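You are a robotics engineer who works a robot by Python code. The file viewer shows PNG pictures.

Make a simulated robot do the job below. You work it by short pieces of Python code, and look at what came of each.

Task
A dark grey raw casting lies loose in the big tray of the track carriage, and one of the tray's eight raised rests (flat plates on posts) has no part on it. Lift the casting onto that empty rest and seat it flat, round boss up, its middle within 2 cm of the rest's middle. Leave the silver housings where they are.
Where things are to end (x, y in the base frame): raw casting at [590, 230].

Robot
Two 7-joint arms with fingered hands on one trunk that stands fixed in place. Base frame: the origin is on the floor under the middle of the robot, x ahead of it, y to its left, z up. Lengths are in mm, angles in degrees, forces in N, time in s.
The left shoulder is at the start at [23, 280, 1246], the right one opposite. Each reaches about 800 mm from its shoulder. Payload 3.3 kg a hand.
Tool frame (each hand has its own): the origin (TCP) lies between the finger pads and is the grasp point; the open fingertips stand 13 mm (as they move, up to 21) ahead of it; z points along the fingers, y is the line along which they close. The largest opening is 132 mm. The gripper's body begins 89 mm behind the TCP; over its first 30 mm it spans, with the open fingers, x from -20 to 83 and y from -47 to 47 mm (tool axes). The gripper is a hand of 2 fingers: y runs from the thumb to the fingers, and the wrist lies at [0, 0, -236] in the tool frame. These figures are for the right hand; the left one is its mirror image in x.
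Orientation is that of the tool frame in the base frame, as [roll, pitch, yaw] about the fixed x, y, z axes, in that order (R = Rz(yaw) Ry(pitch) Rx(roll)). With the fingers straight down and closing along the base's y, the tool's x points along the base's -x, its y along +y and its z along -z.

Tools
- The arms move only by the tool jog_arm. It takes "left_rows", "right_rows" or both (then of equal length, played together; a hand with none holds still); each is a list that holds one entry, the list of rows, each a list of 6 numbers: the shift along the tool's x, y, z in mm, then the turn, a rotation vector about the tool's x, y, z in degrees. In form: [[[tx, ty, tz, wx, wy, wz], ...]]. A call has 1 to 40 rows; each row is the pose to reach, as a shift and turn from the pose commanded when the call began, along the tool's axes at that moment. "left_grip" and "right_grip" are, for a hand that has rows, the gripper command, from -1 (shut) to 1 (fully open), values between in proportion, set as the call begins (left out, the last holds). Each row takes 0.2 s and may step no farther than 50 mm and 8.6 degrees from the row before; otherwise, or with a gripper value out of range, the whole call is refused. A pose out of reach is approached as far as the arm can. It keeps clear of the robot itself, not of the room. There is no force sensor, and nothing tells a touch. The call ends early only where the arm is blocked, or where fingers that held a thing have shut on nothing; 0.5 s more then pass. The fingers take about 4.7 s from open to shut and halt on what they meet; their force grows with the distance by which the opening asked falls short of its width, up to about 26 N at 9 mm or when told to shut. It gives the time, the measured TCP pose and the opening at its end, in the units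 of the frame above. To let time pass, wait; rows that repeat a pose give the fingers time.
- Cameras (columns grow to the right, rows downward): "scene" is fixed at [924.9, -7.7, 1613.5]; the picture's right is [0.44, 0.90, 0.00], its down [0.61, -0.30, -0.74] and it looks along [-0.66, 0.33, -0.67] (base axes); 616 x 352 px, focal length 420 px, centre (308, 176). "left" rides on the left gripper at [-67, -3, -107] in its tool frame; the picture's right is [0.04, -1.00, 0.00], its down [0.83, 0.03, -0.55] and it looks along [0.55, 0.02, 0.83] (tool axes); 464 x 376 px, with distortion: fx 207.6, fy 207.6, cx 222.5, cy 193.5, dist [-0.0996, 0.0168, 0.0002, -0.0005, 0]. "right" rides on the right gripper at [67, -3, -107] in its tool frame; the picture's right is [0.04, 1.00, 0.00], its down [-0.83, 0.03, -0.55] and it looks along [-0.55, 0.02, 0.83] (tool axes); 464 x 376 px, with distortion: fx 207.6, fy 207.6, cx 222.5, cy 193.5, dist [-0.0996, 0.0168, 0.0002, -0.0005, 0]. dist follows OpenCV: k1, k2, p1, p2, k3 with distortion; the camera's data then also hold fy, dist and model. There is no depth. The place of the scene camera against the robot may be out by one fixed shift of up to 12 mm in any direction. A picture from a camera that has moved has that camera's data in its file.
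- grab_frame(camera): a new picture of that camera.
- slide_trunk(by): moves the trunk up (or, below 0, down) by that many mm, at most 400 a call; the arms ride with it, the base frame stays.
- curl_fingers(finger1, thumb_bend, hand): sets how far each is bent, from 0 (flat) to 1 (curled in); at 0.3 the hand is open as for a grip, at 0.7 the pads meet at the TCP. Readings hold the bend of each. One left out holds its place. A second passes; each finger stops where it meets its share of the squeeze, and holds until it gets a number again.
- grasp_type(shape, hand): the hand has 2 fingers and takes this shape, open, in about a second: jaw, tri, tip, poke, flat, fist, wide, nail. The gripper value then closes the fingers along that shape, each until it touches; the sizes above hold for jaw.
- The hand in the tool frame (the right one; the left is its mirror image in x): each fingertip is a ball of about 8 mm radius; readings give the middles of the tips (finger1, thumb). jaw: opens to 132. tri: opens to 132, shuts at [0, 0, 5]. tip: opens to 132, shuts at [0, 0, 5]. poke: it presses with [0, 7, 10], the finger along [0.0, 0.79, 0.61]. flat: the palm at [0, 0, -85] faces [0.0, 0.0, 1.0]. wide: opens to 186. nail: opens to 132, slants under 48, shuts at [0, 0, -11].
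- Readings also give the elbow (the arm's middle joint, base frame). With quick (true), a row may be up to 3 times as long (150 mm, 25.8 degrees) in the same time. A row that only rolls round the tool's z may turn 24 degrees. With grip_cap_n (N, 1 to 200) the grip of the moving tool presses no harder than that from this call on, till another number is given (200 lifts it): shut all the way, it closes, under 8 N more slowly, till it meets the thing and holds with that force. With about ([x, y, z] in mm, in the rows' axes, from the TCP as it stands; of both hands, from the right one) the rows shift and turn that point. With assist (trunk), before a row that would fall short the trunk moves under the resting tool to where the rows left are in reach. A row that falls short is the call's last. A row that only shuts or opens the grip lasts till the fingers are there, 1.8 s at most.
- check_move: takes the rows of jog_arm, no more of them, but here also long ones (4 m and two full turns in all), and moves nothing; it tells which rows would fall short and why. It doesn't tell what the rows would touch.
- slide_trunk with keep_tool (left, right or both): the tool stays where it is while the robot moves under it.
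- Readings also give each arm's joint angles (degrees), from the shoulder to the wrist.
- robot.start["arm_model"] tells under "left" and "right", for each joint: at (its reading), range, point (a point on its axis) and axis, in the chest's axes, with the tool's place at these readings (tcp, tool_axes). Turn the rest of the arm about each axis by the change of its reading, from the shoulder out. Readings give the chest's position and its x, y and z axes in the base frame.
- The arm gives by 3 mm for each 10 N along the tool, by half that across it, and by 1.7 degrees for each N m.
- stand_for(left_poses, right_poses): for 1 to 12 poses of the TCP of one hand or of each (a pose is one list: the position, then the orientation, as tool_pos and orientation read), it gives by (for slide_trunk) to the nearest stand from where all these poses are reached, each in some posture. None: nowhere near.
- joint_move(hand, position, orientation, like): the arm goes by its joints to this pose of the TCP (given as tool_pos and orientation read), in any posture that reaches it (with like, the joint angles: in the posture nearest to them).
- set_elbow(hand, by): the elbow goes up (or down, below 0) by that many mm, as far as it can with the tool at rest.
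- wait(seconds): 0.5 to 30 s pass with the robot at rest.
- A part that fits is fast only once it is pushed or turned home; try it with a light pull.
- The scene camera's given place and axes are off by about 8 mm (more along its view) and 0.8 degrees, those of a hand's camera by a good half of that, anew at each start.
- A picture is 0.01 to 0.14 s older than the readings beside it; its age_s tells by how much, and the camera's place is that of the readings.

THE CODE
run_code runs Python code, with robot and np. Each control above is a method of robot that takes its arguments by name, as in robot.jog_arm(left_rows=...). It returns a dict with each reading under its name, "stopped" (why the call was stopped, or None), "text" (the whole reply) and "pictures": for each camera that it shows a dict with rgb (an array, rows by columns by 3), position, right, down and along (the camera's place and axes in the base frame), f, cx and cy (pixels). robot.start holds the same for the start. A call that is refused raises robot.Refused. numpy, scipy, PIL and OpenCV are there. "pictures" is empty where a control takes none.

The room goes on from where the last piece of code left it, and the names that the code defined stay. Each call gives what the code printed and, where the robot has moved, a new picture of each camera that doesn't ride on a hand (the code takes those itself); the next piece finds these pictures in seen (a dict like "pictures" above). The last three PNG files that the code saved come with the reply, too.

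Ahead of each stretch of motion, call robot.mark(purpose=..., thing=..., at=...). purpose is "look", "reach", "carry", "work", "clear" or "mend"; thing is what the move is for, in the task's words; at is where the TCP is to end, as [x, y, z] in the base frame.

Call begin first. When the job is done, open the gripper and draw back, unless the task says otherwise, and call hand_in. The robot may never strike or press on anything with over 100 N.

Request:
begin()

```text
The code runs in /workdir/runs/start0.
clock: 0.0
left_tool_pos: [315.9, 472.3, 1188.1]
left_orientation: [-180.0, 0.0, -179.9]
left_width: 131.5
left_shape: jaw
left_bend: [0.3, 0.3]
left_fingertips: [[0.5, 73.9, 4.1], [0.4, -75.1, 5.3]]
left_joint angles: [140.6, -6.5, 98.2, 94.7, 83.7, 48.8, -87.5]
left_elbow: [214.5, 272.3, 1467.2]
right_tool_pos: [281.0, 48.2, 1288.9]
right_orientation: [-179.9, -0.1, -179.9]
right_width: 132.2
right_shape: jaw
right_bend: [0.3, 0.3]
right_fingertips: [[0.0, 74.5, 4.9], [0.2, -73.5, 5.8]]
right_joint angles: [152.3, -19.6, -133.4, 52.1, 61.6, 99.5, -159.6]
right_elbow: [168.0, -164.8, 1472.7]
trunk travel left (down, up): [-527.0, 234.0]
chest position: [6.6, 2.8, 1245.8]
chest axes: [[0.9999, 0.0, -0.0173], [0.0, 1.0, -0.0018], [0.0173, 0.0018, 0.9998]]
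at 0 s; pictures: scene
```

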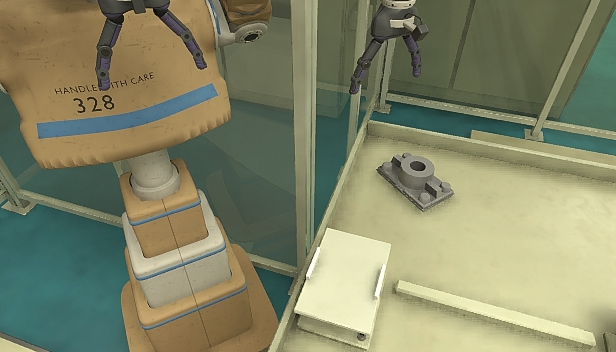

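```python
from PIL import Image
import cv2
print(robot.start.keys())
print(robot.start['arm_model'])
pics={}
for c in ['scene','left','right']:
    r=robot.grab_frame(camera=c)
    p=r['pictures'][c]; pics[c]=p
    print(c,{k:v for k,v in p.items() if k!='rgb'})
    im=Image.fromarray(p['rgb']); im.resize((im.width*2,im.height*2),Image.LANCZOS).save(f'{c}0.png')
```

```text
dict_keys(['stopped', 'text', 'clock', 'left_tool_pos', 'left_orientation', 'left_width', 'left_shape', 'left_bend', 'left_fingertips', 'left_joint angles', 'left_elbow', 'right_tool_pos', 'right_orientation', 'right_width', 'right_shape', 'right_bend', 'right_fingertips', 'right_joint angles', 'right_elbow', 'trunk travel left (down, up)', 'chest position', 'chest axes', 'pictures', 'arm_model'])
{'left': {'at': [140.55, -6.45, 98.16, 94.74, 83.72, 48.85, -87.45], 'range': [[-66.0, 170.0], [-23.0, 147.0], [-147.0, 147.0], [2.0, 144.0], [-84.0, 84.0], [-115.0, 115.0], [-172.0, 172.0]], 'point': [[16.2, 212.0, 1.3], [16.2, 278.0, 1.4], [71.1, 268.1, 68.6], [204.4, 272.8, 225.3], [247.9, 467.8, 234.0], [302.1, 465.7, 188.5], [303.2, 465.9, 133.5]], 'axis': [[0.0, -1.0, -0.0018], [-0.7741, -0.0011, 0.633], [-0.629, 0.1137, -0.769], [-0.7562, 0.1398, 0.6392], [-0.6417, 0.032, -0.7663], [0.0441, 0.999, 0.0048], [-0.0206, -0.0039, 0.9998]], 'slides': [False, False, False, False, False, False, False], 'tcp': [306.9, 466.6, -47.8], 'tool_axes': [[-0.9998, -0.0002, -0.0206], [-0.0003, 1.0, 0.0039], [0.0206, 0.0039, -0.9998]]}, 'right': {'at': [152.33, -19.6, -133.42, 52.13, 61.62, 99.5, -159.62], 'range': [[-66.0, 170.0], [-23.0, 147.0], [-147.0, 147.0], [2.0, 144.0], [-84.0, 84.0], [-115.0, 115.0], [-172.0, 172.0]], 'point': [[16.2, -216.4, 0.5], [16.2, -282.4, 0.4], [54.2, -253.2, 73.5], [156.9, -165.7, 228.9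], [288.6, -22.5, 275.2], [264.0, 42.9, 286.6], [265.1, 43.0, 231.6]], 'axis': [[0.0, -1.0, -0.0018], [0.887, 0.0008, -0.4617], [0.4349, 0.334, 0.8362], [-0.7507, 0.6473, 0.1319], [0.0381, -0.1569, 0.9869], [-0.9371, -0.3486, -0.0192], [0.0197, 0.0023, -0.9998]], 'slides': [False, False, False, False, False, False, False], 'tcp': [268.7, 43.5, 50.3], 'tool_axes': [[-0.9998, -0.0004, -0.0197], [-0.0004, 1.0, 0.0023], [0.0197, 0.0023, -0.9998]]}}
scene {'position': array([ 924.9,   -7.7, 1613.5]), 'right': array([0.442, 0.897, 0.   ]), 'down': array([ 0.6053, -0.2982, -0.7381]), 'along': array([-0.662 ,  0.3262, -0.6747]), 'f': 419.9, 'cx': 308.0, 'cy': 176.0, 'age_s': 0.104}
left {'position': array([ 383.4,  467.4, 1294.7]), 'right': array([-0.0415, -0.9992, -0.0014]), 'down': array([-0.8328,  0.0338,  0.5524]), 'along': array([-0.552 ,  0.0241, -0.8335]), 'f': 207.6, 'cx': 222.5, 'cy': 193.5, 'fy': 207.6, 'dist': array([-0.0996,  0.0168,  0.0002, -0.0005,  0.    ]), 'model': 'radial', 'age_s': 0.048}
right {'position': array([ 214.4,   45.3, 1396.6]), 'right': array([-4.140e-02,  9.991e-01, -5.000e-04]), 'down': array([0.8328, 0.0348, 0.5524]), 'along': array([ 0.552 ,  0.0224, -0.8336]), 'f': 207.6, 'cx': 222.5, 'cy': 193.5, 'fy': 207.6, 'dist': array([-0.0996,  0.0168,  0.0002, -0.0005,  0.    ]), 'model': 'radial', 'age_s': 0.034}
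at 0 s; pictures: scene0.png, left0.png, right0.png
```

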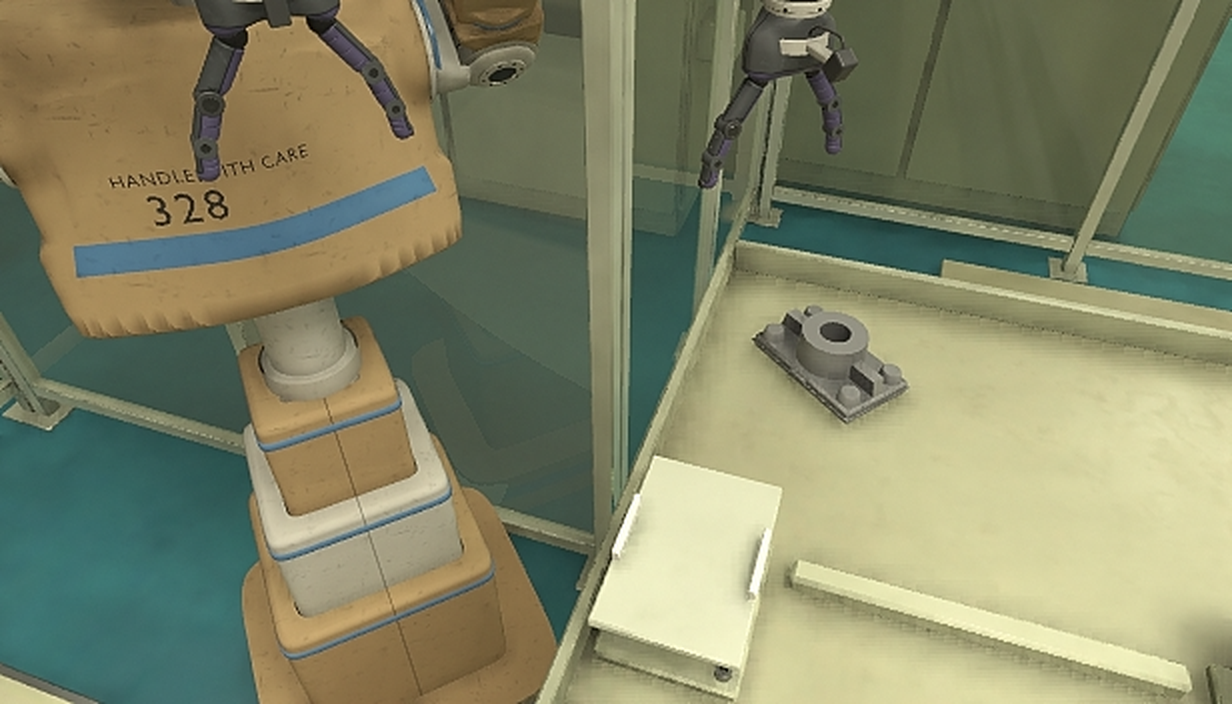

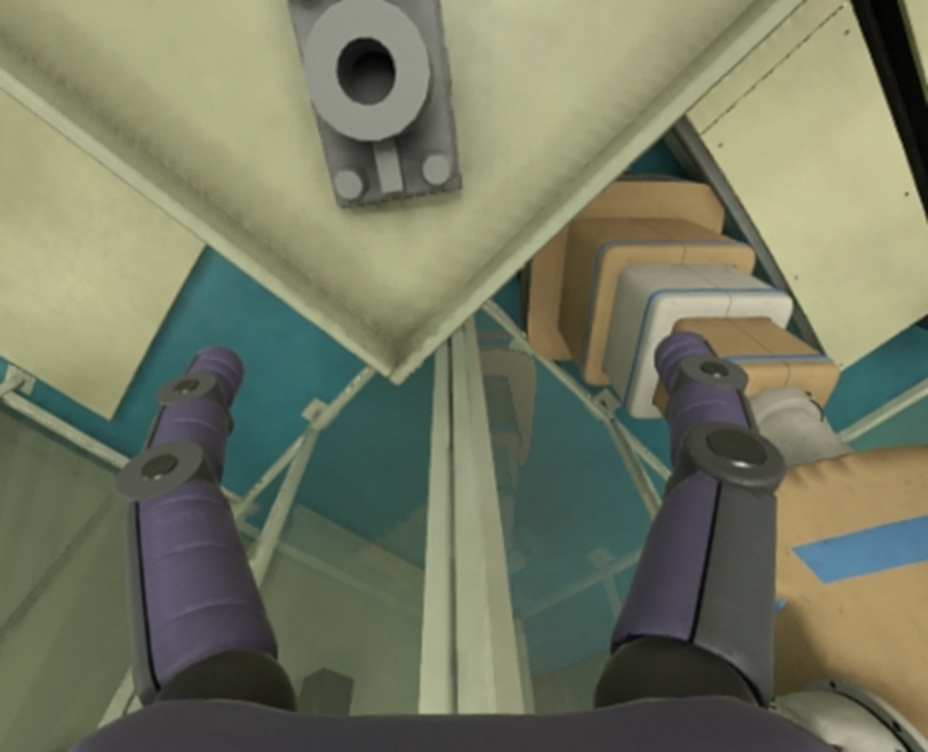

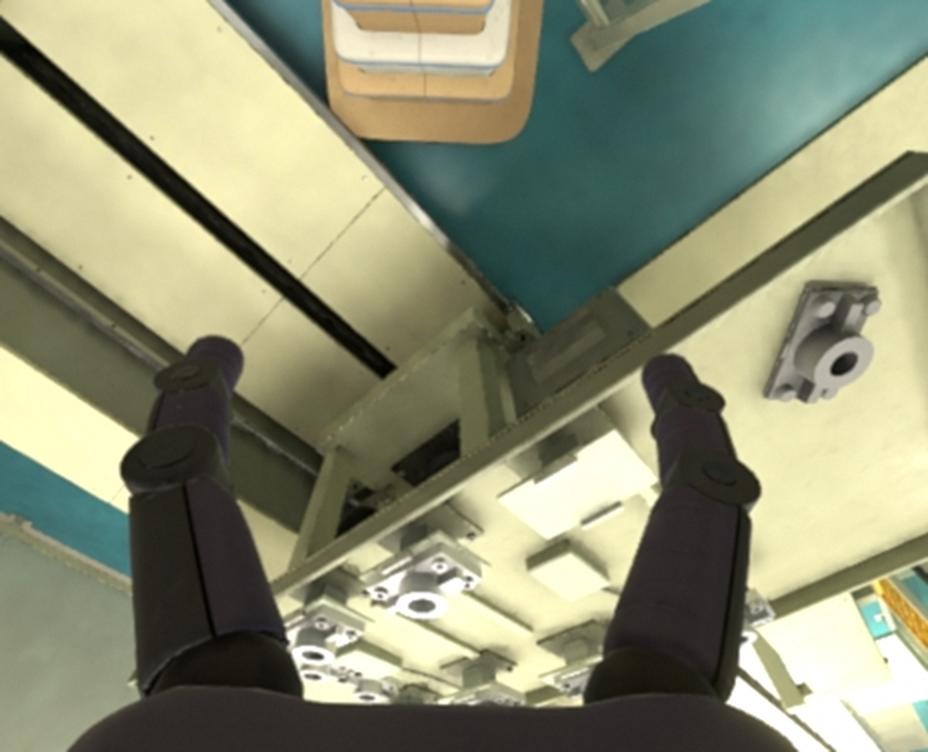

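```python
def crop(p,box,s,name,grid=10):
    x0,y0,x1,y1=box
    a=p['rgb'][y0:y1,x0:x1]
    b=cv2.resize(a,None,fx=s,fy=s,interpolation=cv2.INTER_CUBIC)
    b=np.ascontiguousarray(b)
    for x in range((x0//grid+1)*grid,x1,grid):
        X=int((x-x0+0.5)*s); cv2.line(b,(X,0),(X,8),(255,0,0),1); cv2.putText(b,str(x),(X-12,20),0,0.4,(255,0,0),1)
    for y in range((y0//grid+1)*grid,y1,grid):
        Y=int((y-y0+0.5)*s); cv2.line(b,(0,Y),(8,Y),(255,0,0),1); cv2.putText(b,str(y),(10,Y+4),0,0.4,(255,0,0),1)
    Image.fromarray(b).save(name)
    return b
crop(pics['scene'],(365,140,465,220),10,'a.png')
crop(pics['left'],(130,0,250,115),8,'b.png')
crop(pics['right'],(370,130,450,210),10,'c.png')
```

```text
at 0 s; pictures: a.png, b.png, c.png
```

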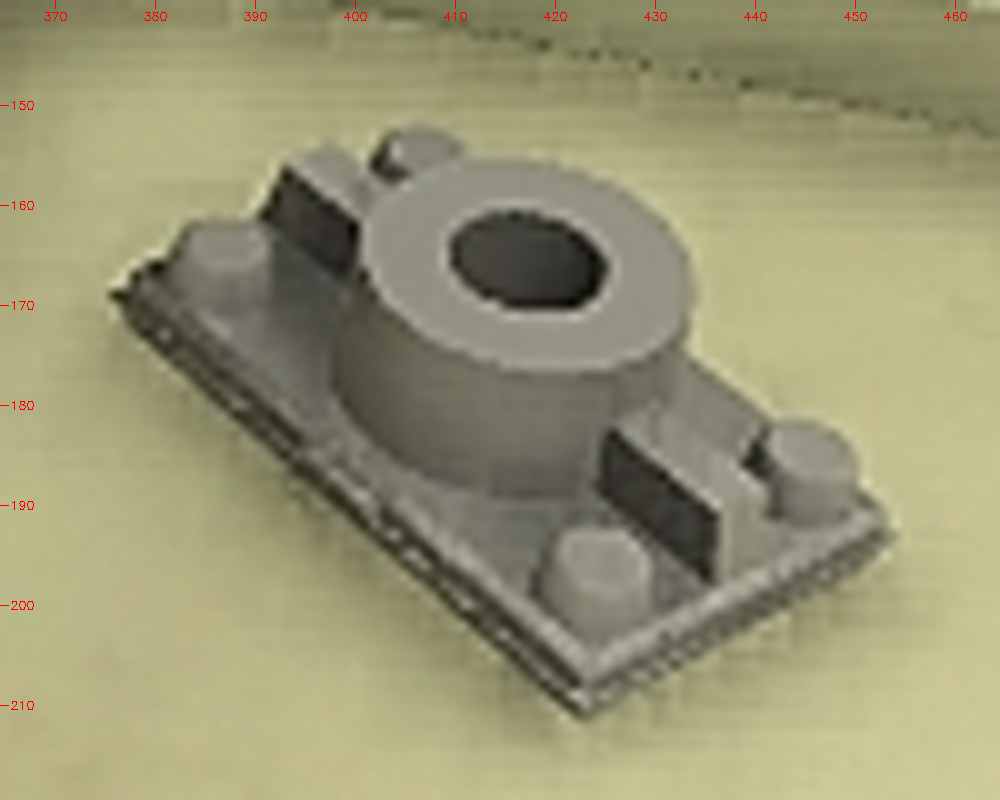

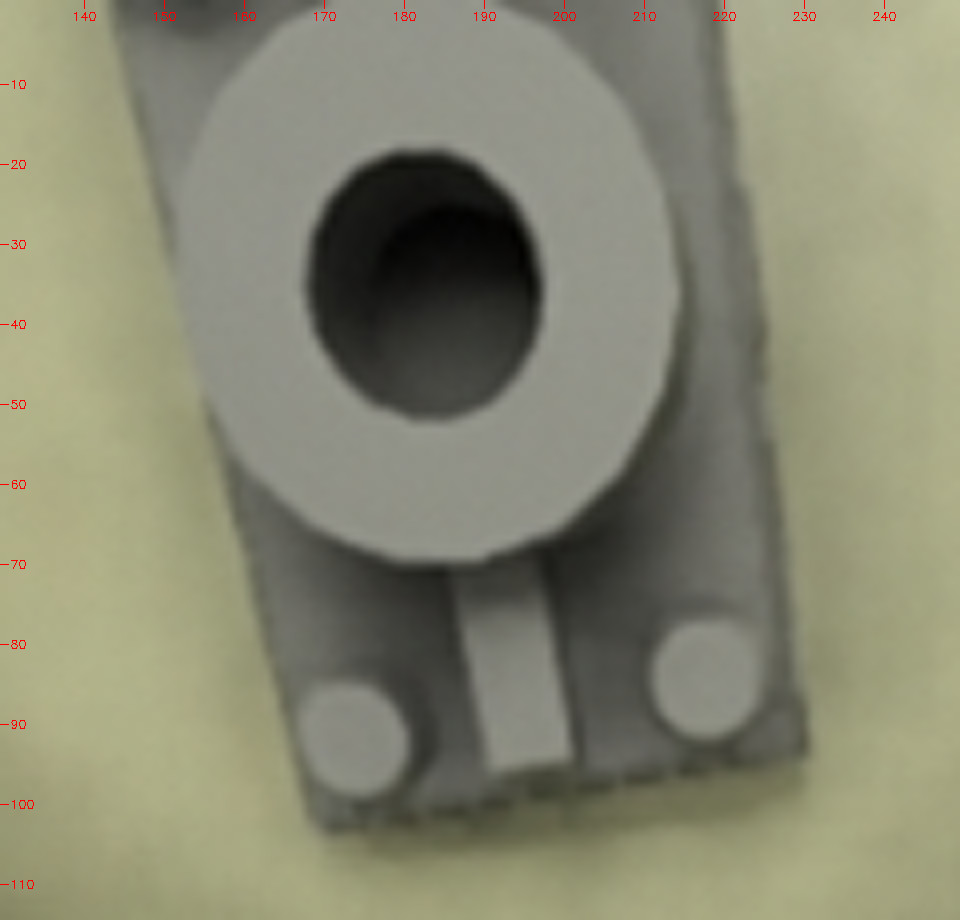

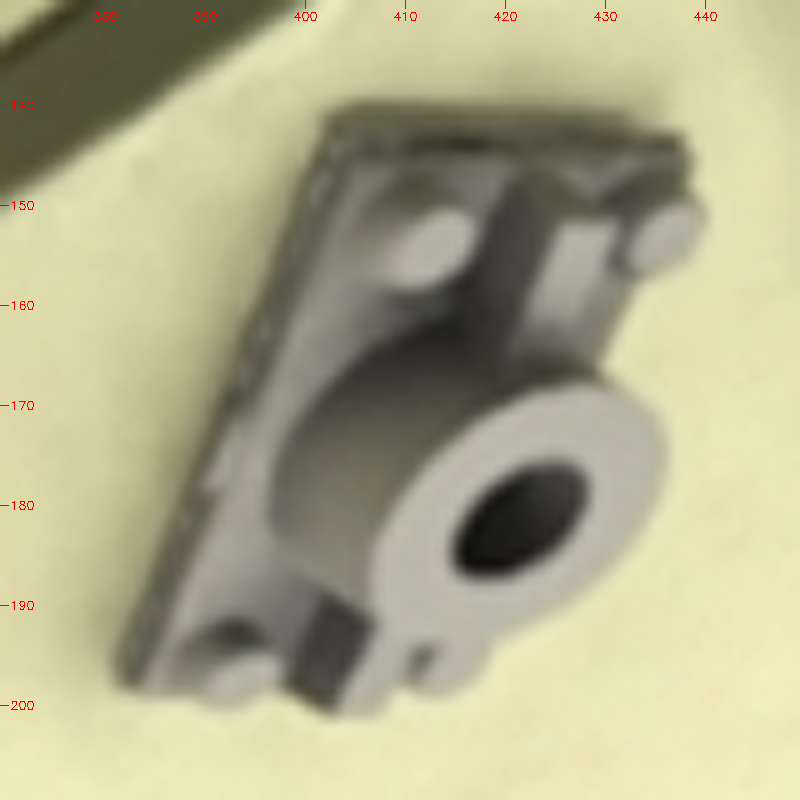

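```python
def ray(p,u,v):
    if 'dist' in p:
        K=np.array([[p['f'],0,p['cx']],[0,p['fy'],p['cy']],[0,0,1]])
        x,y=cv2.undistortPointsIter(np.array([[[u,v]]],float),K,np.array(p['dist']),None,None,(3,100,1e-9))[0,0]
    else: x=(u-p['cx'])/p['f']; y=(v-p['cy'])/p['f']
    d=p['right']*x+p['down']*y+p['along']
    return np.array(p['position']),d/np.linalg.norm(d)
def proj(p,P):
    q=np.array(P)-p['position']; x=q@p['right']/(q@p['along']); y=q@p['down']/(q@p['along'])
    if 'dist' in p:
        k1,k2,p1,p2,k3=p['dist']; r=x*x+y*y; f=1+k1*r+k2*r*r+k3*r**3
        x,y=x*f+2*p1*x*y+p2*(r+2*x*x), y*f+p1*(r+2*y*y)+2*p2*x*y
    return np.array([p['cx']+p['f']*x,p['cy']+p['f']*y])
def tri(obs):
    A=np.zeros((3,3));b=np.zeros(3);rs=[]
    for p,u,v in obs:
        o,d=ray(p,u,v);M=np.eye(3)-np.outer(d,d);A+=M;b+=M@o;rs.append((o,M))
    P=np.linalg.solve(A,b)
    return P.round(1),[round(np.linalg.norm(M@(P-o)),1) for o,M in rs]
def onz(p,u,v,z):
    o,d=ray(p,u,v);return (o+d*(z-o[2])/d[2]).round(1)
S,L,Rr=pics['scene'],pics['left'],pics['right']
feat={'hole':[(S,417.2,165.6),(L,182.7,35.2),(Rr,421.5,181.4)],
'studA':[(S,387.3,164),(L,217.7,84.3),(Rr,412.7,154.3)],
'studB':[(S,406.5,154.5),(L,173.7,91.6),(Rr,435.8,153.3)],
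'studC':[(S,424.3,195),(Rr,393.3,197.3)],
'studD':[(S,445.3,184.3),(Rr,414.5,196.3)],
'cA':[(S,375.5,168.7),(L,230.3,93.6),(Rr,403,144)],
}
for k,o in feat.items():
    print(k,tri(o))
    if len(o)==3: print('   ',tri(o[:2]),tri(o[1:]),tri([o[0],o[2]]))
crop(S,(280,215,410,352),7,'a.png')
crop(Rr,(235,190,345,310),8,'b.png')
crop(Rr,(130,240,310,360),6,'c.png')
```

```text
hole (array([ 412.3,  510.7, 1017. ]), [np.float64(2.5), np.float64(0.1), np.float64(2.4)])
    (array([ 412.1,  510.6, 1014.2]), [np.float64(0.8), np.float64(0.8)]) (array([ 411.6,  510.5, 1020.1]), [np.float64(0.4), np.float64(0.4)]) (array([ 412.3,  510.5, 1017.1]), [np.float64(2.5), np.float64(2.5)])
studA (array([357.2, 474.7, 993.1]), [np.float64(3.1), np.float64(0.8), np.float64(2.7)])
    (array([355.8, 474.8, 988.6]), [np.float64(0.7), np.float64(0.7)]) (array([357. , 475.1, 996.4]), [np.float64(0.0), np.float64(0.0)]) (array([357.7, 473.8, 993.8]), [np.float64(2.8), np.float64(2.8)])
studB (array([350.4, 533.3, 994. ]), [np.float64(3.2), np.float64(1.4), np.float64(2.1)])
    (array([349.3, 534. , 990.3]), [np.float64(1.9), np.float64(1.9)]) (array([350.7, 534.4, 995.6]), [np.float64(0.3), np.float64(0.3)]) (array([350.5, 531.4, 995. ]), [np.float64(2.5), np.float64(2.5)])
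studC (array([474.6, 486.7, 992.8]), [np.float64(2.0), np.float64(2.0)])
studD (array([468.8, 546.9, 993.4]), [np.float64(1.9), np.float64(1.9)])
cA (array([341.8, 457. , 973.3]), [np.float64(3.8), np.float64(1.4), np.float64(2.8)])
    (array([340. , 457. , 968.3]), [np.float64(1.7), np.float64(1.7)]) (array([342.1, 458.4, 975.7]), [np.float64(0.0), np.float64(0.0)]) (array([342.1, 455. , 974.9]), [np.float64(3.1), np.float64(3.1)])
at 0 s; pictures: a.png, b.png, c.png
```

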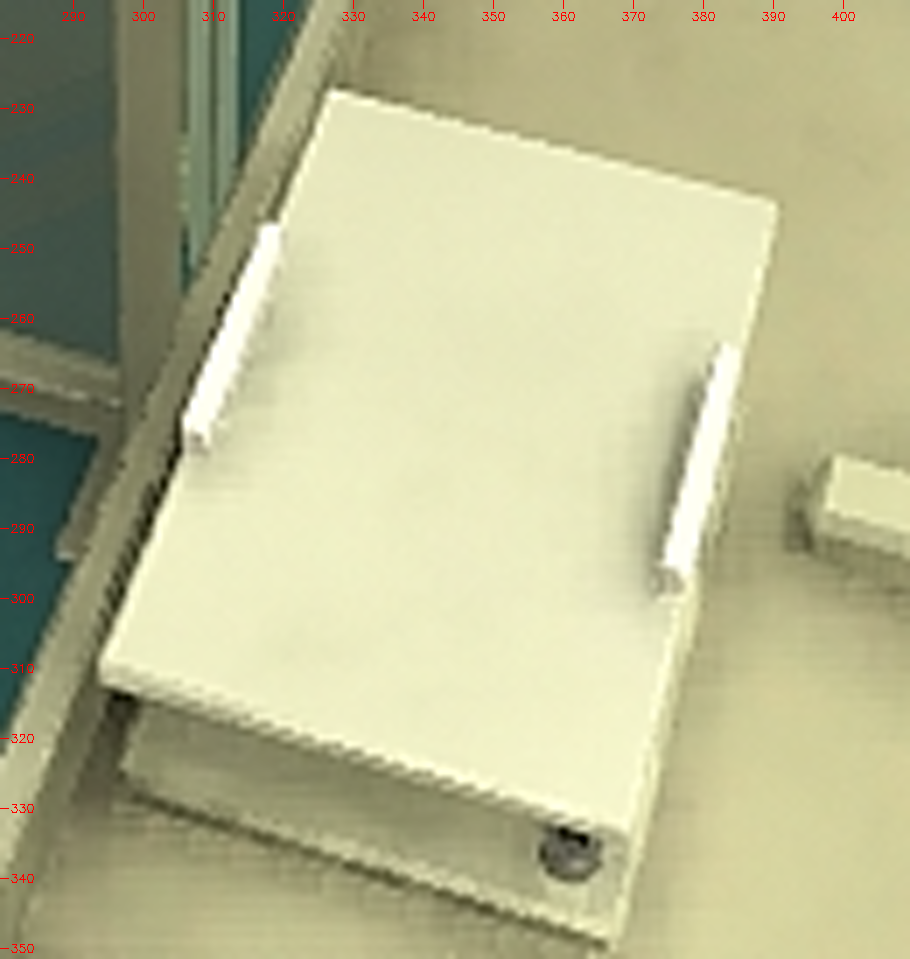

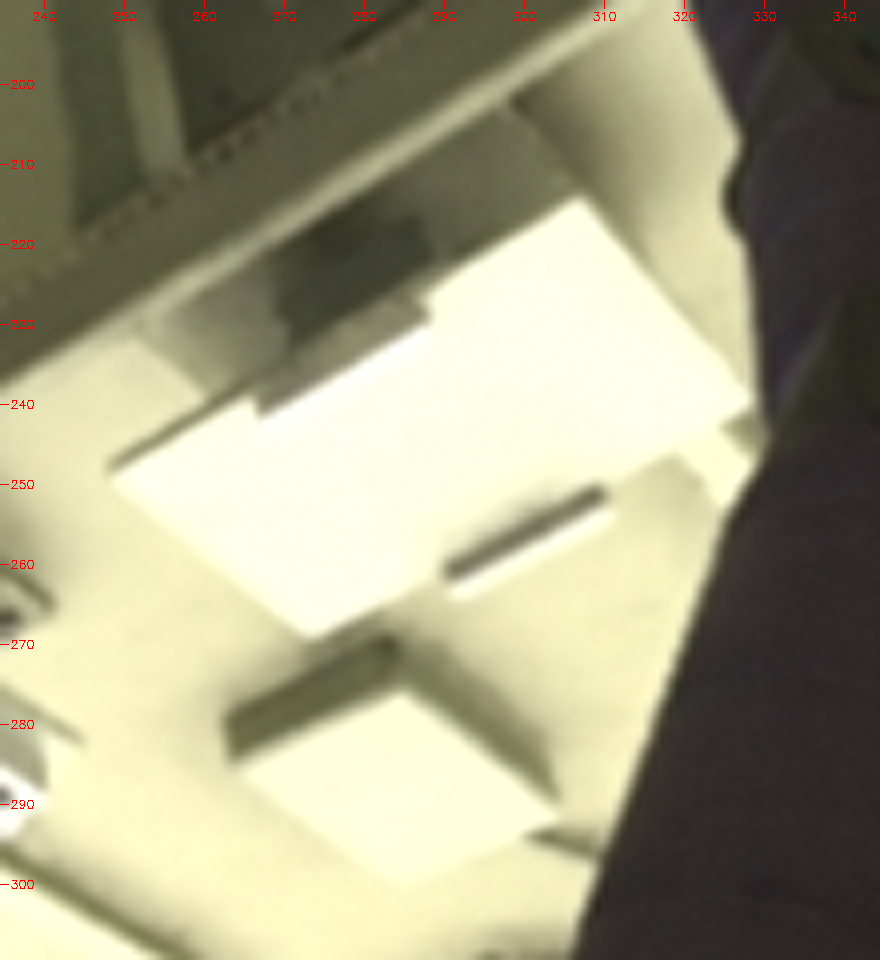

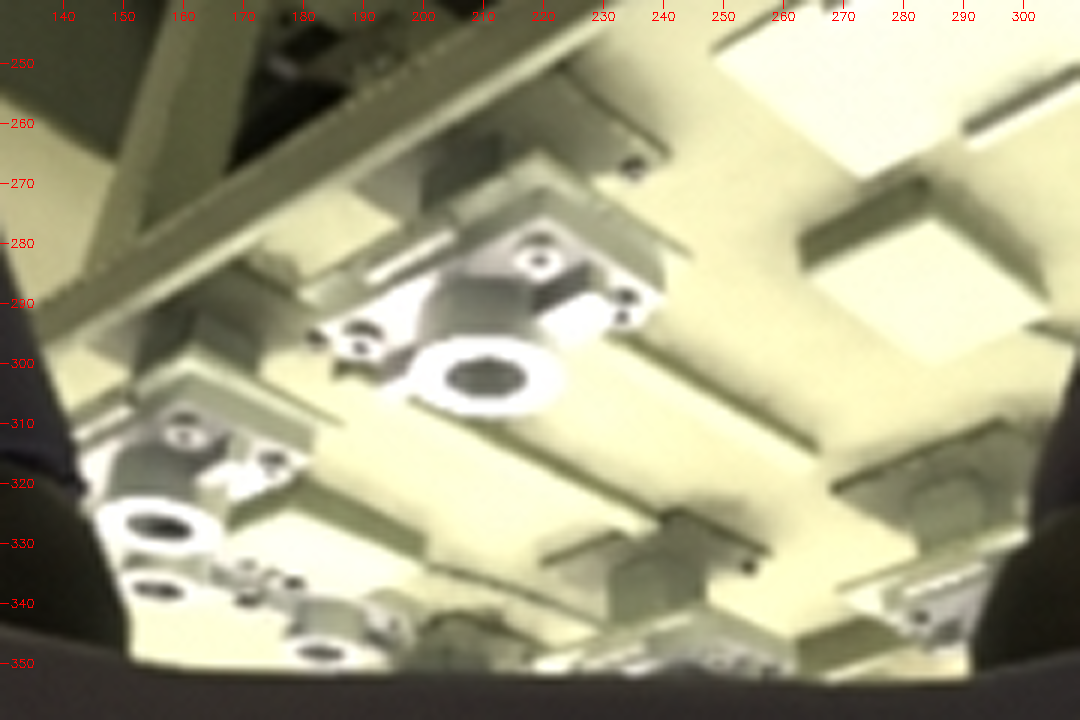

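```python
rest={'c1':[(S,326.7,227.3),(Rr,307,214.3)],
'c2':[(S,390.6,243.5),(Rr,328.8,240)],
'c3':[(S,369.5,333),(Rr,273.4,269.4)],
'c4':[(S,293.7,309.5),(Rr,248,249.5)],
'l1a':[(S,318.3,246.7),(Rr,288.5,231)],
'l1b':[(S,307.3,275.7),(Rr,267.3,242.7)],
'l2a':[(S,383.5,263.8),(Rr,311,253.5)],
'l2b':[(S,376,295.3),(Rr,291,263.7)],
}
Q={}
for k,o in rest.items():
    Q[k]=tri(o)[0];print(k,tri(o))
C=np.array([Q[k] for k in['c1','c2','c3','c4']]);print(C.mean(0))
for i in range(4):
    d=C[(i+1)%4]-C[i];print(np.linalg.norm(d),np.degrees(np.arctan2(d[1],d[0])))
for z in [1020,1025,1030,1035]:
  for cam,j in ((S,0),(Rr,1)):
    C=np.array([onz(*rest[k][j],z) for k in['c1','c2','c3','c4']])
    print(z,j,C.mean(0),[(round(np.linalg.norm(C[(i+1)%4]-C[i]),1),round(np.degrees(np.arctan2(*(C[(i+1)%4]-C[i])[1::-1])),1)) for i in range(4)])
# casting
for uv in [(375.5,168.7),(423,208.5),(454,192.5)]:print(onz(S,*uv,971))
for uv in [(230.3,93.6),(169,103.3),(143.5,0),(220,0)]:print(onz(L,*uv,974))
for uv in [(151.5,33),(214.5,36),(184,70),(168,35),(197.3,35)]:print(onz(L,*uv,1018))
```

```text
c1 (array([ 497.5,  243.1, 1040.2]), [np.float64(3.4), np.float64(3.4)])
c2 (array([ 578.3,  324.2, 1039.9]), [np.float64(2.8), np.float64(2.8)])
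c3 (array([ 699.8,  205. , 1038. ]), [np.float64(3.0), np.float64(3.0)])
c4 (array([ 618.3,  123. , 1039. ]), [np.float64(3.7), np.float64(3.7)])
l1a (array([ 537.9,  205.8, 1052.4]), [np.float64(3.9), np.float64(3.9)])
l1b (array([ 580.1,  164.3, 1050.1]), [np.float64(3.6), np.float64(3.6)])
l2a (array([ 614.9,  283.7, 1051.9]), [np.float64(3.1), np.float64(3.1)])
l2b (array([ 657.7,  241.9, 1050.6]), [np.float64(3.1), np.float64(3.1)])
[ 598.475  223.825 1039.275]
114.48117749219735 45.10616871019722
170.21897661541735 -44.452528947718676
115.61682403525882 -134.82478409509466
170.34696944765406 135.16648789032152
1020 0 [ 588.325  228.1   1020.   ] [(np.float64(118.8), np.float64(45.3)), (np.float64(176.7), np.float64(-44.6)), (np.float64(120.0), np.float64(-134.9)), (np.float64(176.4), np.float64(135.0))]
1020 1 [ 620.175  237.375 1020.   ] [(np.float64(120.3), np.float64(44.9)), (np.float64(178.7), np.float64(-45.2)), (np.float64(120.4), np.float64(-134.8)), (np.float64(179.3), np.float64(134.7))]
1025 0 [ 591.175  226.1   1025.   ] [(np.float64(117.7), np.float64(45.2)), (np.float64(175.3), np.float64(-44.6)), (np.float64(118.9), np.float64(-134.9)), (np.float64(174.9), np.float64(135.0))]
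1025 1 [ 614.775  234.85  1025.   ] [(np.float64(118.7), np.float64(44.9)), (np.float64(176.4), np.float64(-45.3)), (np.float64(118.8), np.float64(-134.9)), (np.float64(176.8), np.float64(134.7))]
1030 0 [ 593.975  224.1   1030.   ] [(np.float64(116.7), np.float64(45.2)), (np.float64(173.7), np.float64(-44.6)), (np.float64(117.9), np.float64(-134.9)), (np.float64(173.4), np.float64(135.0))]
1030 1 [ 609.4   232.25 1030.  ] [(np.float64(117.2), np.float64(44.9)), (np.float64(174.0), np.float64(-45.3)), (np.float64(117.2), np.float64(-134.8)), (np.float64(174.5), np.float64(134.7))]
1035 0 [ 596.825  222.15  1035.   ] [(np.float64(115.8), np.float64(45.2)), (np.float64(172.3), np.float64(-44.6)), (np.float64(117.0), np.float64(-134.9)), (np.float64(172.0), np.float64(135.0))]
1035 1 [ 604.025  229.725 1035.   ] [(np.float64(115.5), np.float64(44.9)), (np.float64(171.6), np.float64(-45.3)), (np.float64(115.5), np.float64(-134.9)), (np.float64(172.0), np.float64(134.7))]
[341. 454. 971.]
[491.1 474.1 971. ]
[482.5 564.2 971. ]
[341.9 458.4 974. ]
[333.  548.5 974. ]
[457.9 561.1 974. ]
[451.8 467.9 974. ]
[ 416.9  545.2 1018. ]
[ 409.5  475.5 1018. ]
[ 376.7  513.5 1018. ]
[ 413.5  527.  1018. ]
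[ 411.4  494.4 1018. ]
at 0 s; pictures: none, as the robot has not moved
```

```python
from scipy.spatial.transform import Rotation as Rot, Slerp
def Rm(o): return Rot.from_euler('xyz',o,degrees=True)
def down(yaw): return Rm([180,0,180+yaw])
cur=robot.start
cmd=[np.array(cur['left_tool_pos'],float),Rm(cur['left_orientation'])]
def rows_for(poses,base=None):
    p0,R0=base or cmd
    return [[*map(float,R0.inv().apply(np.array(p,float)-p0)),*map(float,(R0.inv()*R).as_rotvec(degrees=True))] for p,R in poses]
plan=[([412,510.5,1075],down(5.8)),([412,510.5,1008],down(5.8)),([412,510.5,1130],down(5.8)),([503,368,1140],down(-20)),([594,227,1130],down(-45)),([594,227,1075],down(-45)),([594,227,1200],down(-45))]
r=robot.check_move(left_rows=[rows_for(plan)]);print(r['text'])
r=robot.stand_for(left_poses=[[*p,*map(float,R.as_euler('xyz',degrees=True))] for p,R in plan]);print(r['text'])
print(onz(S,303,285,0))
```

```text
left hand would fall short: row 4, 5, 6, 7 (row 4: joint 3 at its end (1 is at the shoulder); short by 22.0 mm and 3.0 degrees; no clear posture reaches the last pose from here; it does with the tool turned by [0.0, -30.0, 0.0] degrees about the base axes; with assist the robot looks for a place from which the rows are in reach)
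left fingertips at the last pose, as now bent (base frame): [[645.0, 276.0, 1197.0], [540.0, 171.0, 1197.0]]
by: None
[-25.2 435.8   0. ]
at 0 s; pictures: scene
```

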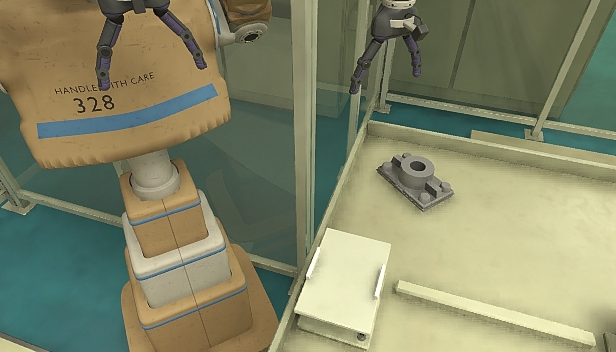

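```python
from scipy.optimize import least_squares
AM=robot.start['arm_model']
def fk(q,hand='left',chest=None,allp=False):
    m=AM[hand]; R=np.eye(3); t=np.zeros(3); pts=[]
    for i in range(7):
        p=np.array(m['point'][i]);a=np.array(m['axis'][i]);a=a/np.linalg.norm(a)
        pts.append(R@p+t)
        Ri=Rot.from_rotvec(a*np.radians(q[i]-m['at'][i])).as_matrix()
        t=t+R@(p-Ri@p);R=R@Ri
    P=R@np.array(m['tcp'])+t; T=R@np.array(m['tool_axes']).T
    cp,ca=chest or (np.array(cur['chest position']),np.array(cur['chest axes']).T)
    if allp: return [cp+ca@p for p in pts]+[cp+ca@P]
    return cp+ca@P,ca@T
print(fk(cur['left_joint angles']),np.round(fk(cur['left_joint angles'],allp=True)))
def ik(P,R,q0,hand='left',dz=0,w=0.002):
    rg=np.array(AM[hand]['range']); ch=(np.array(cur['chest position'])+[0,0,dz],np.array(cur['chest axes']).T)
    Rt=R.as_matrix()
    def f(q):
        p,T=fk(q,hand,ch)
        return np.r_[p-P,5*Rot.from_matrix(Rt.T@T).as_rotvec(degrees=True),w*(q-q0)]
    s=least_squares(f,np.clip(q0,rg[:,0]+.1,rg[:,1]-.1),bounds=(rg[:,0],rg[:,1]),max_nfev=60)
    return s.x.round(1),round(np.linalg.norm(s.fun[:6]),1)
q0=np.array(cur['left_joint angles'])
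for dz in [-100,0,100,200]:
    q=q0;print('dz',dz)
    for p,R in plan:
        q,e=ik(np.array(p),R,q,dz=dz);print(p,q,e)
for p,R in plan:
    print(p,robot.stand_for(left_poses=[[*p,*map(float,R.as_euler('xyz',degrees=True))]])['text'])
```

```text
(array([ 313.21624384,  469.17682488, 1192.24300329]), array([[-1.00004708,  0.00192261,  0.0050802 ],
       [ 0.00192638,  1.00000287,  0.00302266],
       [-0.00507125,  0.00303714, -0.99995363]])) [[  23.  215. 1246.]
 [  23.  281. 1246.]
 [  79.  271. 1313.]
 [ 215.  276. 1467.]
 [ 259.  471. 1475.]
 [ 312.  468. 1429.]
 [ 312.  469. 1374.]
 [ 313.  469. 1192.]]
dz -100
[412, 510.5, 1075] [138.2  17.3 129.5  56.   74.8  66.6 -59.6] 0.0
[412, 510.5, 1008] [129.8  10.2 119.7  68.5  70.4  48.9 -71.1] 0.0
[412, 510.5, 1130] [147.2  21.  145.2  54.2  53.4  84.9 -70.7] 0.0
[503, 368, 1140] [139.3   5.  147.   50.3  75.2  70.6 -62.3] 41.7
[594, 227, 1130] [129.3  -7.3 147.   36.5  79.1  57.1 -67. ] 91.7
[594, 227, 1075] [123.6  -7.2 147.   35.   76.3  56.3 -68.5] 73.6
[594, 227, 1200] [136.1  -7.2 147.   38.   81.6  57.9 -65.7] 119.1
dz 0
[412, 510.5, 1075] [124.8   8.5 117.   71.2  70.5  41.9 -73.1] 0.0
[412, 510.5, 1008] [116.3   7.5 117.9  75.   65.9  32.3 -77.3] 0.0
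[412, 510.5, 1130] [130.4  11.9 117.8  62.1  78.3  50.7 -63.6] 0.0
[503, 368, 1140] [126.7   6.7 147.   45.   73.9  66.3 -62.7] 6.3
[594, 227, 1130] [118.6  -7.2 147.   33.4  73.5  55.4 -70. ] 61.2
[594, 227, 1075] [112.3  -7.  147.   31.1  69.4  54.2 -72.2] 49.3
[594, 227, 1200] [126.2  -7.3 147.   35.7  77.7  56.7 -67.7] 81.5
dz 100
[412, 510.5, 1075] [111.5   7.5 118.3  74.7  65.   27.8 -77.4] 0.0
[412, 510.5, 1008] [102.8   9.1 122.4  71.7  60.4  21.6 -77.3] 0.0
[412, 510.5, 1130] [113.8   6.6 108.   70.   78.5  28.4 -70.1] 0.0
[503, 368, 1140] [113.1  -0.6 126.3  47.6  78.9  40.3 -63.7] 0.0
[594, 227, 1130] [106.9  -6.8 147.   29.   65.6  53.  -74.3] 42.4
[594, 227, 1075] [100.2  -6.6 147.   26.3  60.3  51.2 -77.1] 37.7
[594, 227, 1200] [115.2  -7.1 147.   32.2  71.3  54.8 -71.2] 54.3
dz 200
[412, 510.5, 1075] [ 98.2  10.2 124.5  68.5  58.4  19.3 -76.2] 0.0
[412, 510.5, 1008] [ 88.4  13.7 130.6  58.6  53.3  17.4 -73.2] 0.0
[412, 510.5, 1130] [ 97.3   6.2 105.5  67.1  77.5  12.2 -68. ] 0.0
[503, 368, 1140] [ 98.1  -3.7 114.8  45.5  77.3  22.1 -62.7] 0.0
[594, 227, 1130] [ 94.6  -6.4 147.   23.9  55.7  49.5 -79.6] 36.9
[594, 227, 1075] [ 87.7  -6.1 147.   20.9  49.5  47.1 -82.8] 40.1
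[594, 227, 1200] [103.2  -6.7 147.   27.5  62.8  52.  -75.8] 39.3
[412, 510.5, 1075] by: 0.0
[412, 510.5, 1008] by: 0.0
[412, 510.5, 1130] by: 100.0
[503, 368, 1140] by: 100.0
[594, 227, 1130] by: None
[594, 227, 1075] by: None
[594, 227, 1200] by: None
at 0 s; pictures: scene
```

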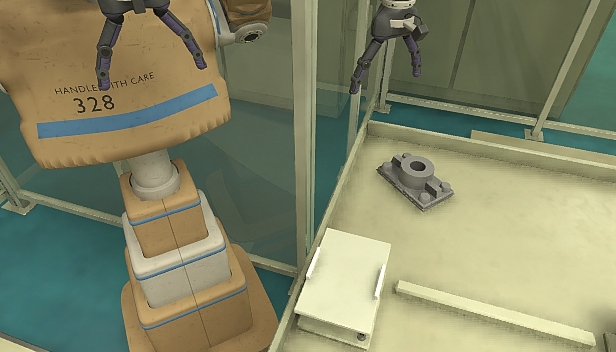

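```python
def ori(yaw,tilt): return Rot.from_euler('z',yaw,degrees=True)*Rot.from_euler('y',-tilt,degrees=True)*down(0)
print(ori(0,30).as_matrix().round(2))
def mkplan(t):
    return [([400,509,1085],ori(5.8,t)),([408,510.5,1006],ori(5.8,t)),([408,510.5,1120],ori(5.8,t)),([500,368,1135],ori(-20,t)),([590,231,1125],ori(-45,t)),([590,231,1075],ori(-45,t)),([550,271,1190],ori(-45,t))]
for t in [25,30,35,40,45]:
    q=q0;print('tilt',t)
    for p,R in mkplan(t):
        q,e=ik(np.array(p),R,q);print(p,q,e,np.round(fk(q,allp=True)[3]))
    print(robot.check_move(left_rows=[rows_for(mkplan(t))])['text'])
```

```text
[[-0.87  0.    0.5 ]
 [ 0.    1.    0.  ]
 [-0.5   0.   -0.87]]
tilt 25
[400, 509, 1085] [ 127.9   -1.3  104.2  108.3   70.7    6.6 -101.6] 0.0 [ 260.  302. 1417.]
[408, 510.5, 1006] [ 117.7    1.9  111.5  107.5   66.5   -5.1 -102.7] 0.0 [ 286.  317. 1368.]
[408, 510.5, 1120] [130.5  -1.9 101.3 103.4  73.6  11.5 -96.6] 0.0 [ 251.  299. 1429.]
[500, 368, 1135] [129.5 -11.3 113.6  86.4  78.5  13.6 -90.9] 0.0 [ 257.  249. 1419.]
[590, 231, 1125] [117.6  -0.2 142.3  34.1  76.2  33.1 -75.1] 0.0 [ 293.  297. 1358.]
[590, 231, 1075] [115.   -5.5 135.8  45.   72.3  22.3 -82.7] 0.0 [ 297.  273. 1347.]
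[550, 271, 1190] [129.3   1.1 137.3  44.8  84.   34.2 -78.5] 0.0 [ 263.  306. 1411.]
every row is in reach
left fingertips at the last pose, as now bent (base frame): [[603.0, 319.0, 1188.0], [497.0, 213.0, 1188.0]]
tilt 30
[400, 509, 1085] [ 132.1    0.5  108.3  113.9   66.     2.1 -108.2] 0.0 [ 247.  310. 1432.]
[408, 510.5, 1006] [ 121.5    4.8  116.   112.4   62.7  -10.1 -109.6] 0.0 [ 277.  331. 1383.]
[408, 510.5, 1120] [ 135.5   -0.9  106.3  109.8   67.2    7.8 -103.6] 0.0 [ 236.  303. 1446.]
[500, 368, 1135] [133.6 -10.2 119.2  94.   72.5  10.9 -98.6] 0.0 [ 246.  254. 1434.]
[590, 231, 1125] [122.9  -3.6 141.8  51.7  70.3  24.7 -87.9] 0.0 [ 282.  280. 1383.]
[590, 231, 1075] [118.9  -6.1 140.1  57.5  66.7  17.8 -93.5] 0.0 [ 290.  268. 1364.]
[550, 271, 1190] [132.4  -1.5 135.   57.3  80.5  26.9 -88.4] 0.0 [ 254.  293. 1425.]
every row is in reach
left fingertips at the last pose, as now bent (base frame): [[603.0, 318.0, 1188.0], [497.0, 213.0, 1188.0]]
tilt 35
[400, 509, 1085] [ 131.1    1.5  106.7  118.1   69.6   -4.6 -113.4] 0.0 [ 250.  316. 1428.]
[408, 510.5, 1006] [ 120.2    6.5  115.4  115.8   66.7  -17.2 -115.1] 0.0 [ 278.  339. 1376.]
[408, 510.5, 1120] [ 134.4   -0.5  104.2  114.4   70.5    1.  -108.4] 0.0 [ 239.  306. 1442.]
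[500, 368, 1135] [ 132.5  -10.6  116.6   98.8   75.4    3.8 -103.1] 0.0 [ 248.  252. 1430.]
[590, 231, 1125] [122.7  -6.1 134.9  57.8  73.8  13.  -90.8] 0.0 [ 281.  270. 1384.]
[590, 231, 1075] [118.   -7.9 134.4  62.4  70.5   7.2 -95.8] 0.0 [ 291.  261. 1362.]
[550, 271, 1190] [132.3  -3.3 129.8  63.7  82.6  17.5 -93.2] 0.0 [ 253.  286. 1426.]
every row is in reach
left fingertips at the last pose, as now bent (base frame): [[603.0, 318.0, 1188.0], [498.0, 213.0, 1188.0]]
tilt 40
[400, 509, 1085] [ 131.9    4.   107.7  122.1   71.1  -10.4 -119.8] 0.0 [ 246.  328. 1430.]
[408, 510.5, 1006] [ 120.6    9.9  117.3  118.8   68.8  -23.1 -122.2] 0.0 [ 274.  356. 1376.]
[408, 510.5, 1120] [ 135.3    1.1  104.8  118.8   71.5   -4.9 -114.3] 0.0 [ 235.  314. 1445.]
[500, 368, 1135] [ 133.    -9.5  117.2  103.7   75.9   -1.7 -108.7] 0.0 [ 247.  258. 1433.]
[590, 231, 1125] [123.1  -6.8 133.4  64.2  74.4   5.5 -96. ] 0.0 [ 280.  267. 1386.]
[590, 231, 1075] [ 118.    -7.8  133.8   67.5   71.5    0.4 -100.6] 0.0 [ 291.  262. 1362.]
[550, 271, 1190] [132.4  -3.8 127.9  69.7  83.4  10.9 -98.6] 0.0 [ 253.  284. 1427.]
every row is in reach
left fingertips at the last pose, as now bent (base frame): [[603.0, 318.0, 1189.0], [498.0, 213.0, 1188.0]]
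tilt 45
[400, 509, 1085] [ 132.3    7.4  108.6  125.5   73.8  -15.9 -127. ] 0.0 [ 242.  345. 1429.]
[408, 510.5, 1006] [ 120.5   14.3  119.4  121.2   72.2  -28.6 -130.4] 0.0 [ 269.  377. 1371.]
[408, 510.5, 1120] [ 135.6    3.6  105.3  122.8   73.7  -10.6 -120.8] 0.0 [ 233.  326. 1445.]
[500, 368, 1135] [ 133.    -7.7  117.9  107.8   77.4   -7.1 -114.5] 0.0 [ 248.  267. 1433.]
[590, 231, 1125] [ 122.8   -6.8  132.5   69.2   75.7   -1.3 -100.7] 0.0 [ 280.  267. 1385.]
[590, 231, 1075] [ 117.4   -7.2  133.5   71.4   73.1   -6.  -105.1] 0.0 [ 292.  265. 1359.]
[550, 271, 1190] [ 132.6   -3.4  127.7   75.    84.     5.6 -104.1] 0.0 [ 252.  286. 1428.]
every row is in reach
left fingertips at the last pose, as now bent (base frame): [[604.0, 318.0, 1189.0], [498.0, 212.0, 1189.0]]
at 0 s; pictures: scene
```

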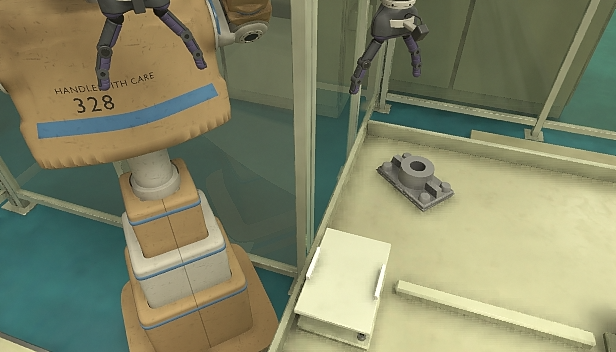

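```python
def smooth(n):
    t=np.arange(1,n+1)/n; return t*t*(3-2*t)
def show(r):
    print({k:r[k] for k in ['stopped','clock','left_tool_pos','left_orientation','left_width','left_bend','left_fingertips','left_joint angles','left_elbow','right_tool_pos','chest position']})
def play(poses,**kw):
    global cmd,last
    r=robot.jog_arm(left_rows=[rows_for(poses)],**kw)
    cmd=[np.array(poses[-1][0],float),poses[-1][1]]; last=r; show(r)
    if r['stopped']: print(r['text'])
    return r
def line(p,R,n):
    sl=Slerp([0,1],Rot.concatenate([cmd[1],R]))
    return [(cmd[0]+(np.array(p,float)-cmd[0])*s,sl(s)) for s in smooth(n)]
def grab(c,name=None,s=2):
    p=robot.grab_frame(camera=c)['pictures'][c]
    if name:
        im=Image.fromarray(p['rgb']); im.resize((im.width*s,im.height*s),Image.LANCZOS).save(name)
    return p
Rg=ori(5.8,30); zt=Rg.apply([0,0,1])
G=np.array([412,510.5,1001])-13*zt
pre=G-70*zt
robot.mark(purpose='reach',thing='raw casting',at=[float(v) for v in G.round(1)])
r=play(line(pre,Rg,8),left_grip=0.6)
print(pre,Rg.as_euler('xyz',degrees=True))
L1=grab('left','l1.png',3)
```

```text
{'stopped': None, 'clock': 2.7, 'left_tool_pos': [368.4, 503.0, 1073.7], 'left_orientation': [-180.0, 29.9, -174.5], 'left_width': 103.7, 'left_bend': [0.38, 0.39], 'left_fingertips': [[0.4, 60.9, 5.4], [0.1, -60.9, 5.4]], 'left_joint angles': [135.7, 1.6, 108.1, 123.0, 64.2, 1.2, -118.1], 'left_elbow': [233.7, 316.5, 1443.5], 'right_tool_pos': [280.8, 48.4, 1288.9], 'chest position': [6.5, 2.9, 1245.7]}
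[ 370.71245058  506.30616367 1072.88010851] [ 180.    30.  -174.2]
at 3 s; pictures: scene, l1.png
```

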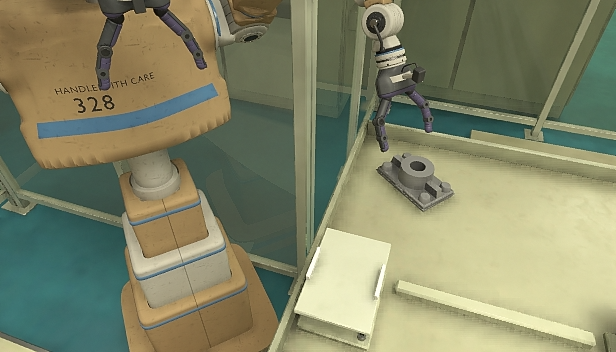

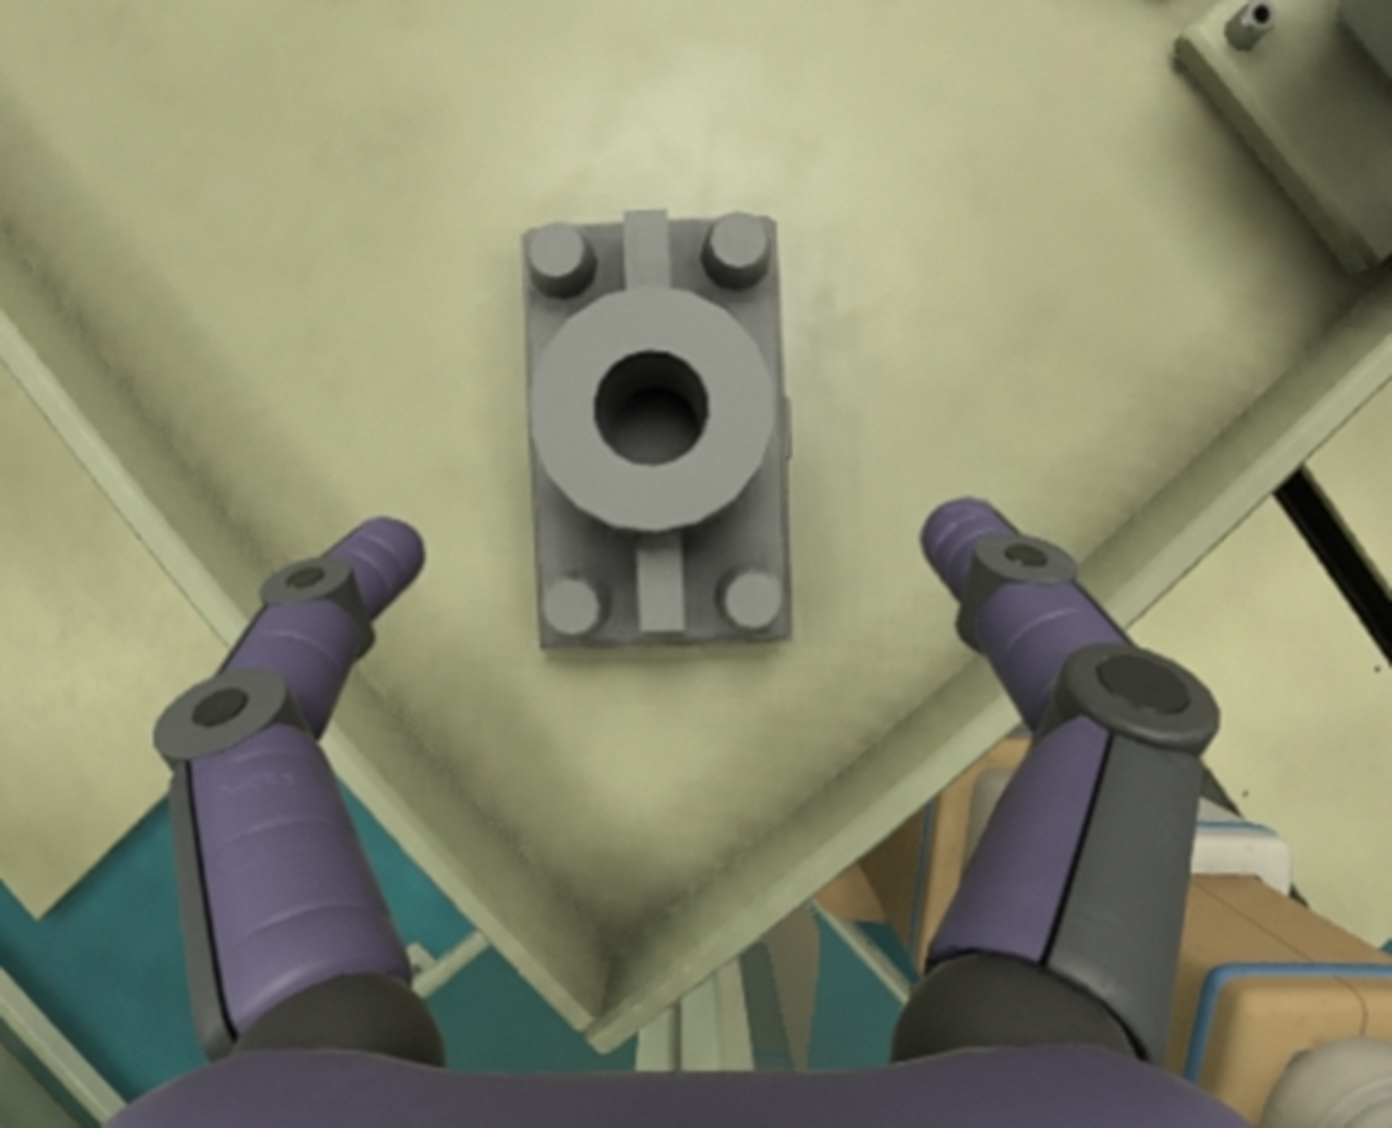

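```python
def u3(x,y,s=3): return ((x+.5)/s-.5,(y+.5)/s-.5)
f1={'hole':u3(651.5,407.5),'studA':u3(751,599),'studB':u3(572,606),'studC':u3(738,241),'studD':u3(557,252),'cA':u3(792,638)}
for k,uv in f1.items():
    o=feat[k]+[(L1,*uv)]
    print(k,tri(o), tri([x for x in o if x[0] is L or x[0] is L1]) if len(o)==4 else '')
Rl=Rm(last['left_orientation']);Pl=np.array(last['left_tool_pos'])
for t in last['left_fingertips']:
    P=Pl+Rl.apply(t);print(P,(proj(L1,P)+.5)*3,proj(S,P))
print({k:v for k,v in L1.items() if k!='rgb'})
print(fk(last['left_joint angles']))
S1=grab('scene');R1=grab('right')
b=crop(S1,(360,100,460,220),8,'a.png')
b=crop(R1,(364,100,464,220),8,'b.png')
b=crop(L1,(100,60,350,230),5,'c.png')
for t in last['left_fingertips']:
    P=Pl+Rl.apply(t);uv=proj(L1,P);cv2.circle(b,tuple(int(v) for v in (uv-[100,60]+.5)*5),int(5*8*207.6/130),(255,255,0),1)
Image.fromarray(b).save('c.png')
```

```text
hole (array([ 412.4,  511.1, 1016.8]), [np.float64(2.6), np.float64(0.3), np.float64(2.3), np.float64(0.7)]) (array([ 412.9,  511.6, 1013.8]), [np.float64(0.4), np.float64(0.4)])
studA (array([356.9, 475.4, 992.5]), [np.float64(3.3), np.float64(0.3), np.float64(2.8), np.float64(1.1)]) (array([355.8, 475.5, 984.4]), [np.float64(0.1), np.float64(0.1)])
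studB (array([350.3, 534.4, 993.3]), [np.float64(3.7), np.float64(0.6), np.float64(1.9), np.float64(1.6)]) (array([348.4, 539.3, 973.3]), [np.float64(0.2), np.float64(0.2)])
studC (array([474.7, 487.4, 992.3]), [np.float64(2.2), np.float64(1.8), np.float64(0.6)]) 
studD (array([468.5, 547.5, 992.8]), [np.float64(2.0), np.float64(1.9), np.float64(0.5)]) 
cA (array([341.6, 457.4, 972.9]), [np.float64(4.0), np.float64(0.9), np.float64(2.8), np.float64(0.7)]) (array([341.8, 458.4, 974.9]), [np.float64(0.2), np.float64(0.2)])
[ 364.89727251  563.84439397 1068.81936246] [387.5385407 568.8012493] [428.41046598 127.2392135 ]
[ 376.83015688  442.63006352 1068.96890878] [956.18186516 547.4200675 ] [385.41002058 145.30550443]
{'position': array([ 374.5,  500.7, 1199.4]), 'right': array([ 0.0598, -0.998 , -0.021 ]), 'down': array([-0.996 , -0.0611,  0.0656]), 'along': array([-0.0669,  0.017 , -0.9976]), 'f': 207.6, 'cx': 222.5, 'cy': 193.5, 'fy': 207.6, 'dist': array([-0.0996,  0.0168,  0.0002, -0.0005,  0.    ]), 'model': 'radial', 'age_s': 0.042}
(array([ 366.05549752,  501.91787983, 1077.44710911]), array([[-8.60756222e-01, -9.65631391e-02,  4.99906175e-01],
       [-8.30163545e-02,  9.95333145e-01,  4.93468845e-02],
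       [-5.02278188e-01,  9.69761670e-04, -8.64669499e-01]]))
at 3 s; pictures: a.png, b.png, c.png
```

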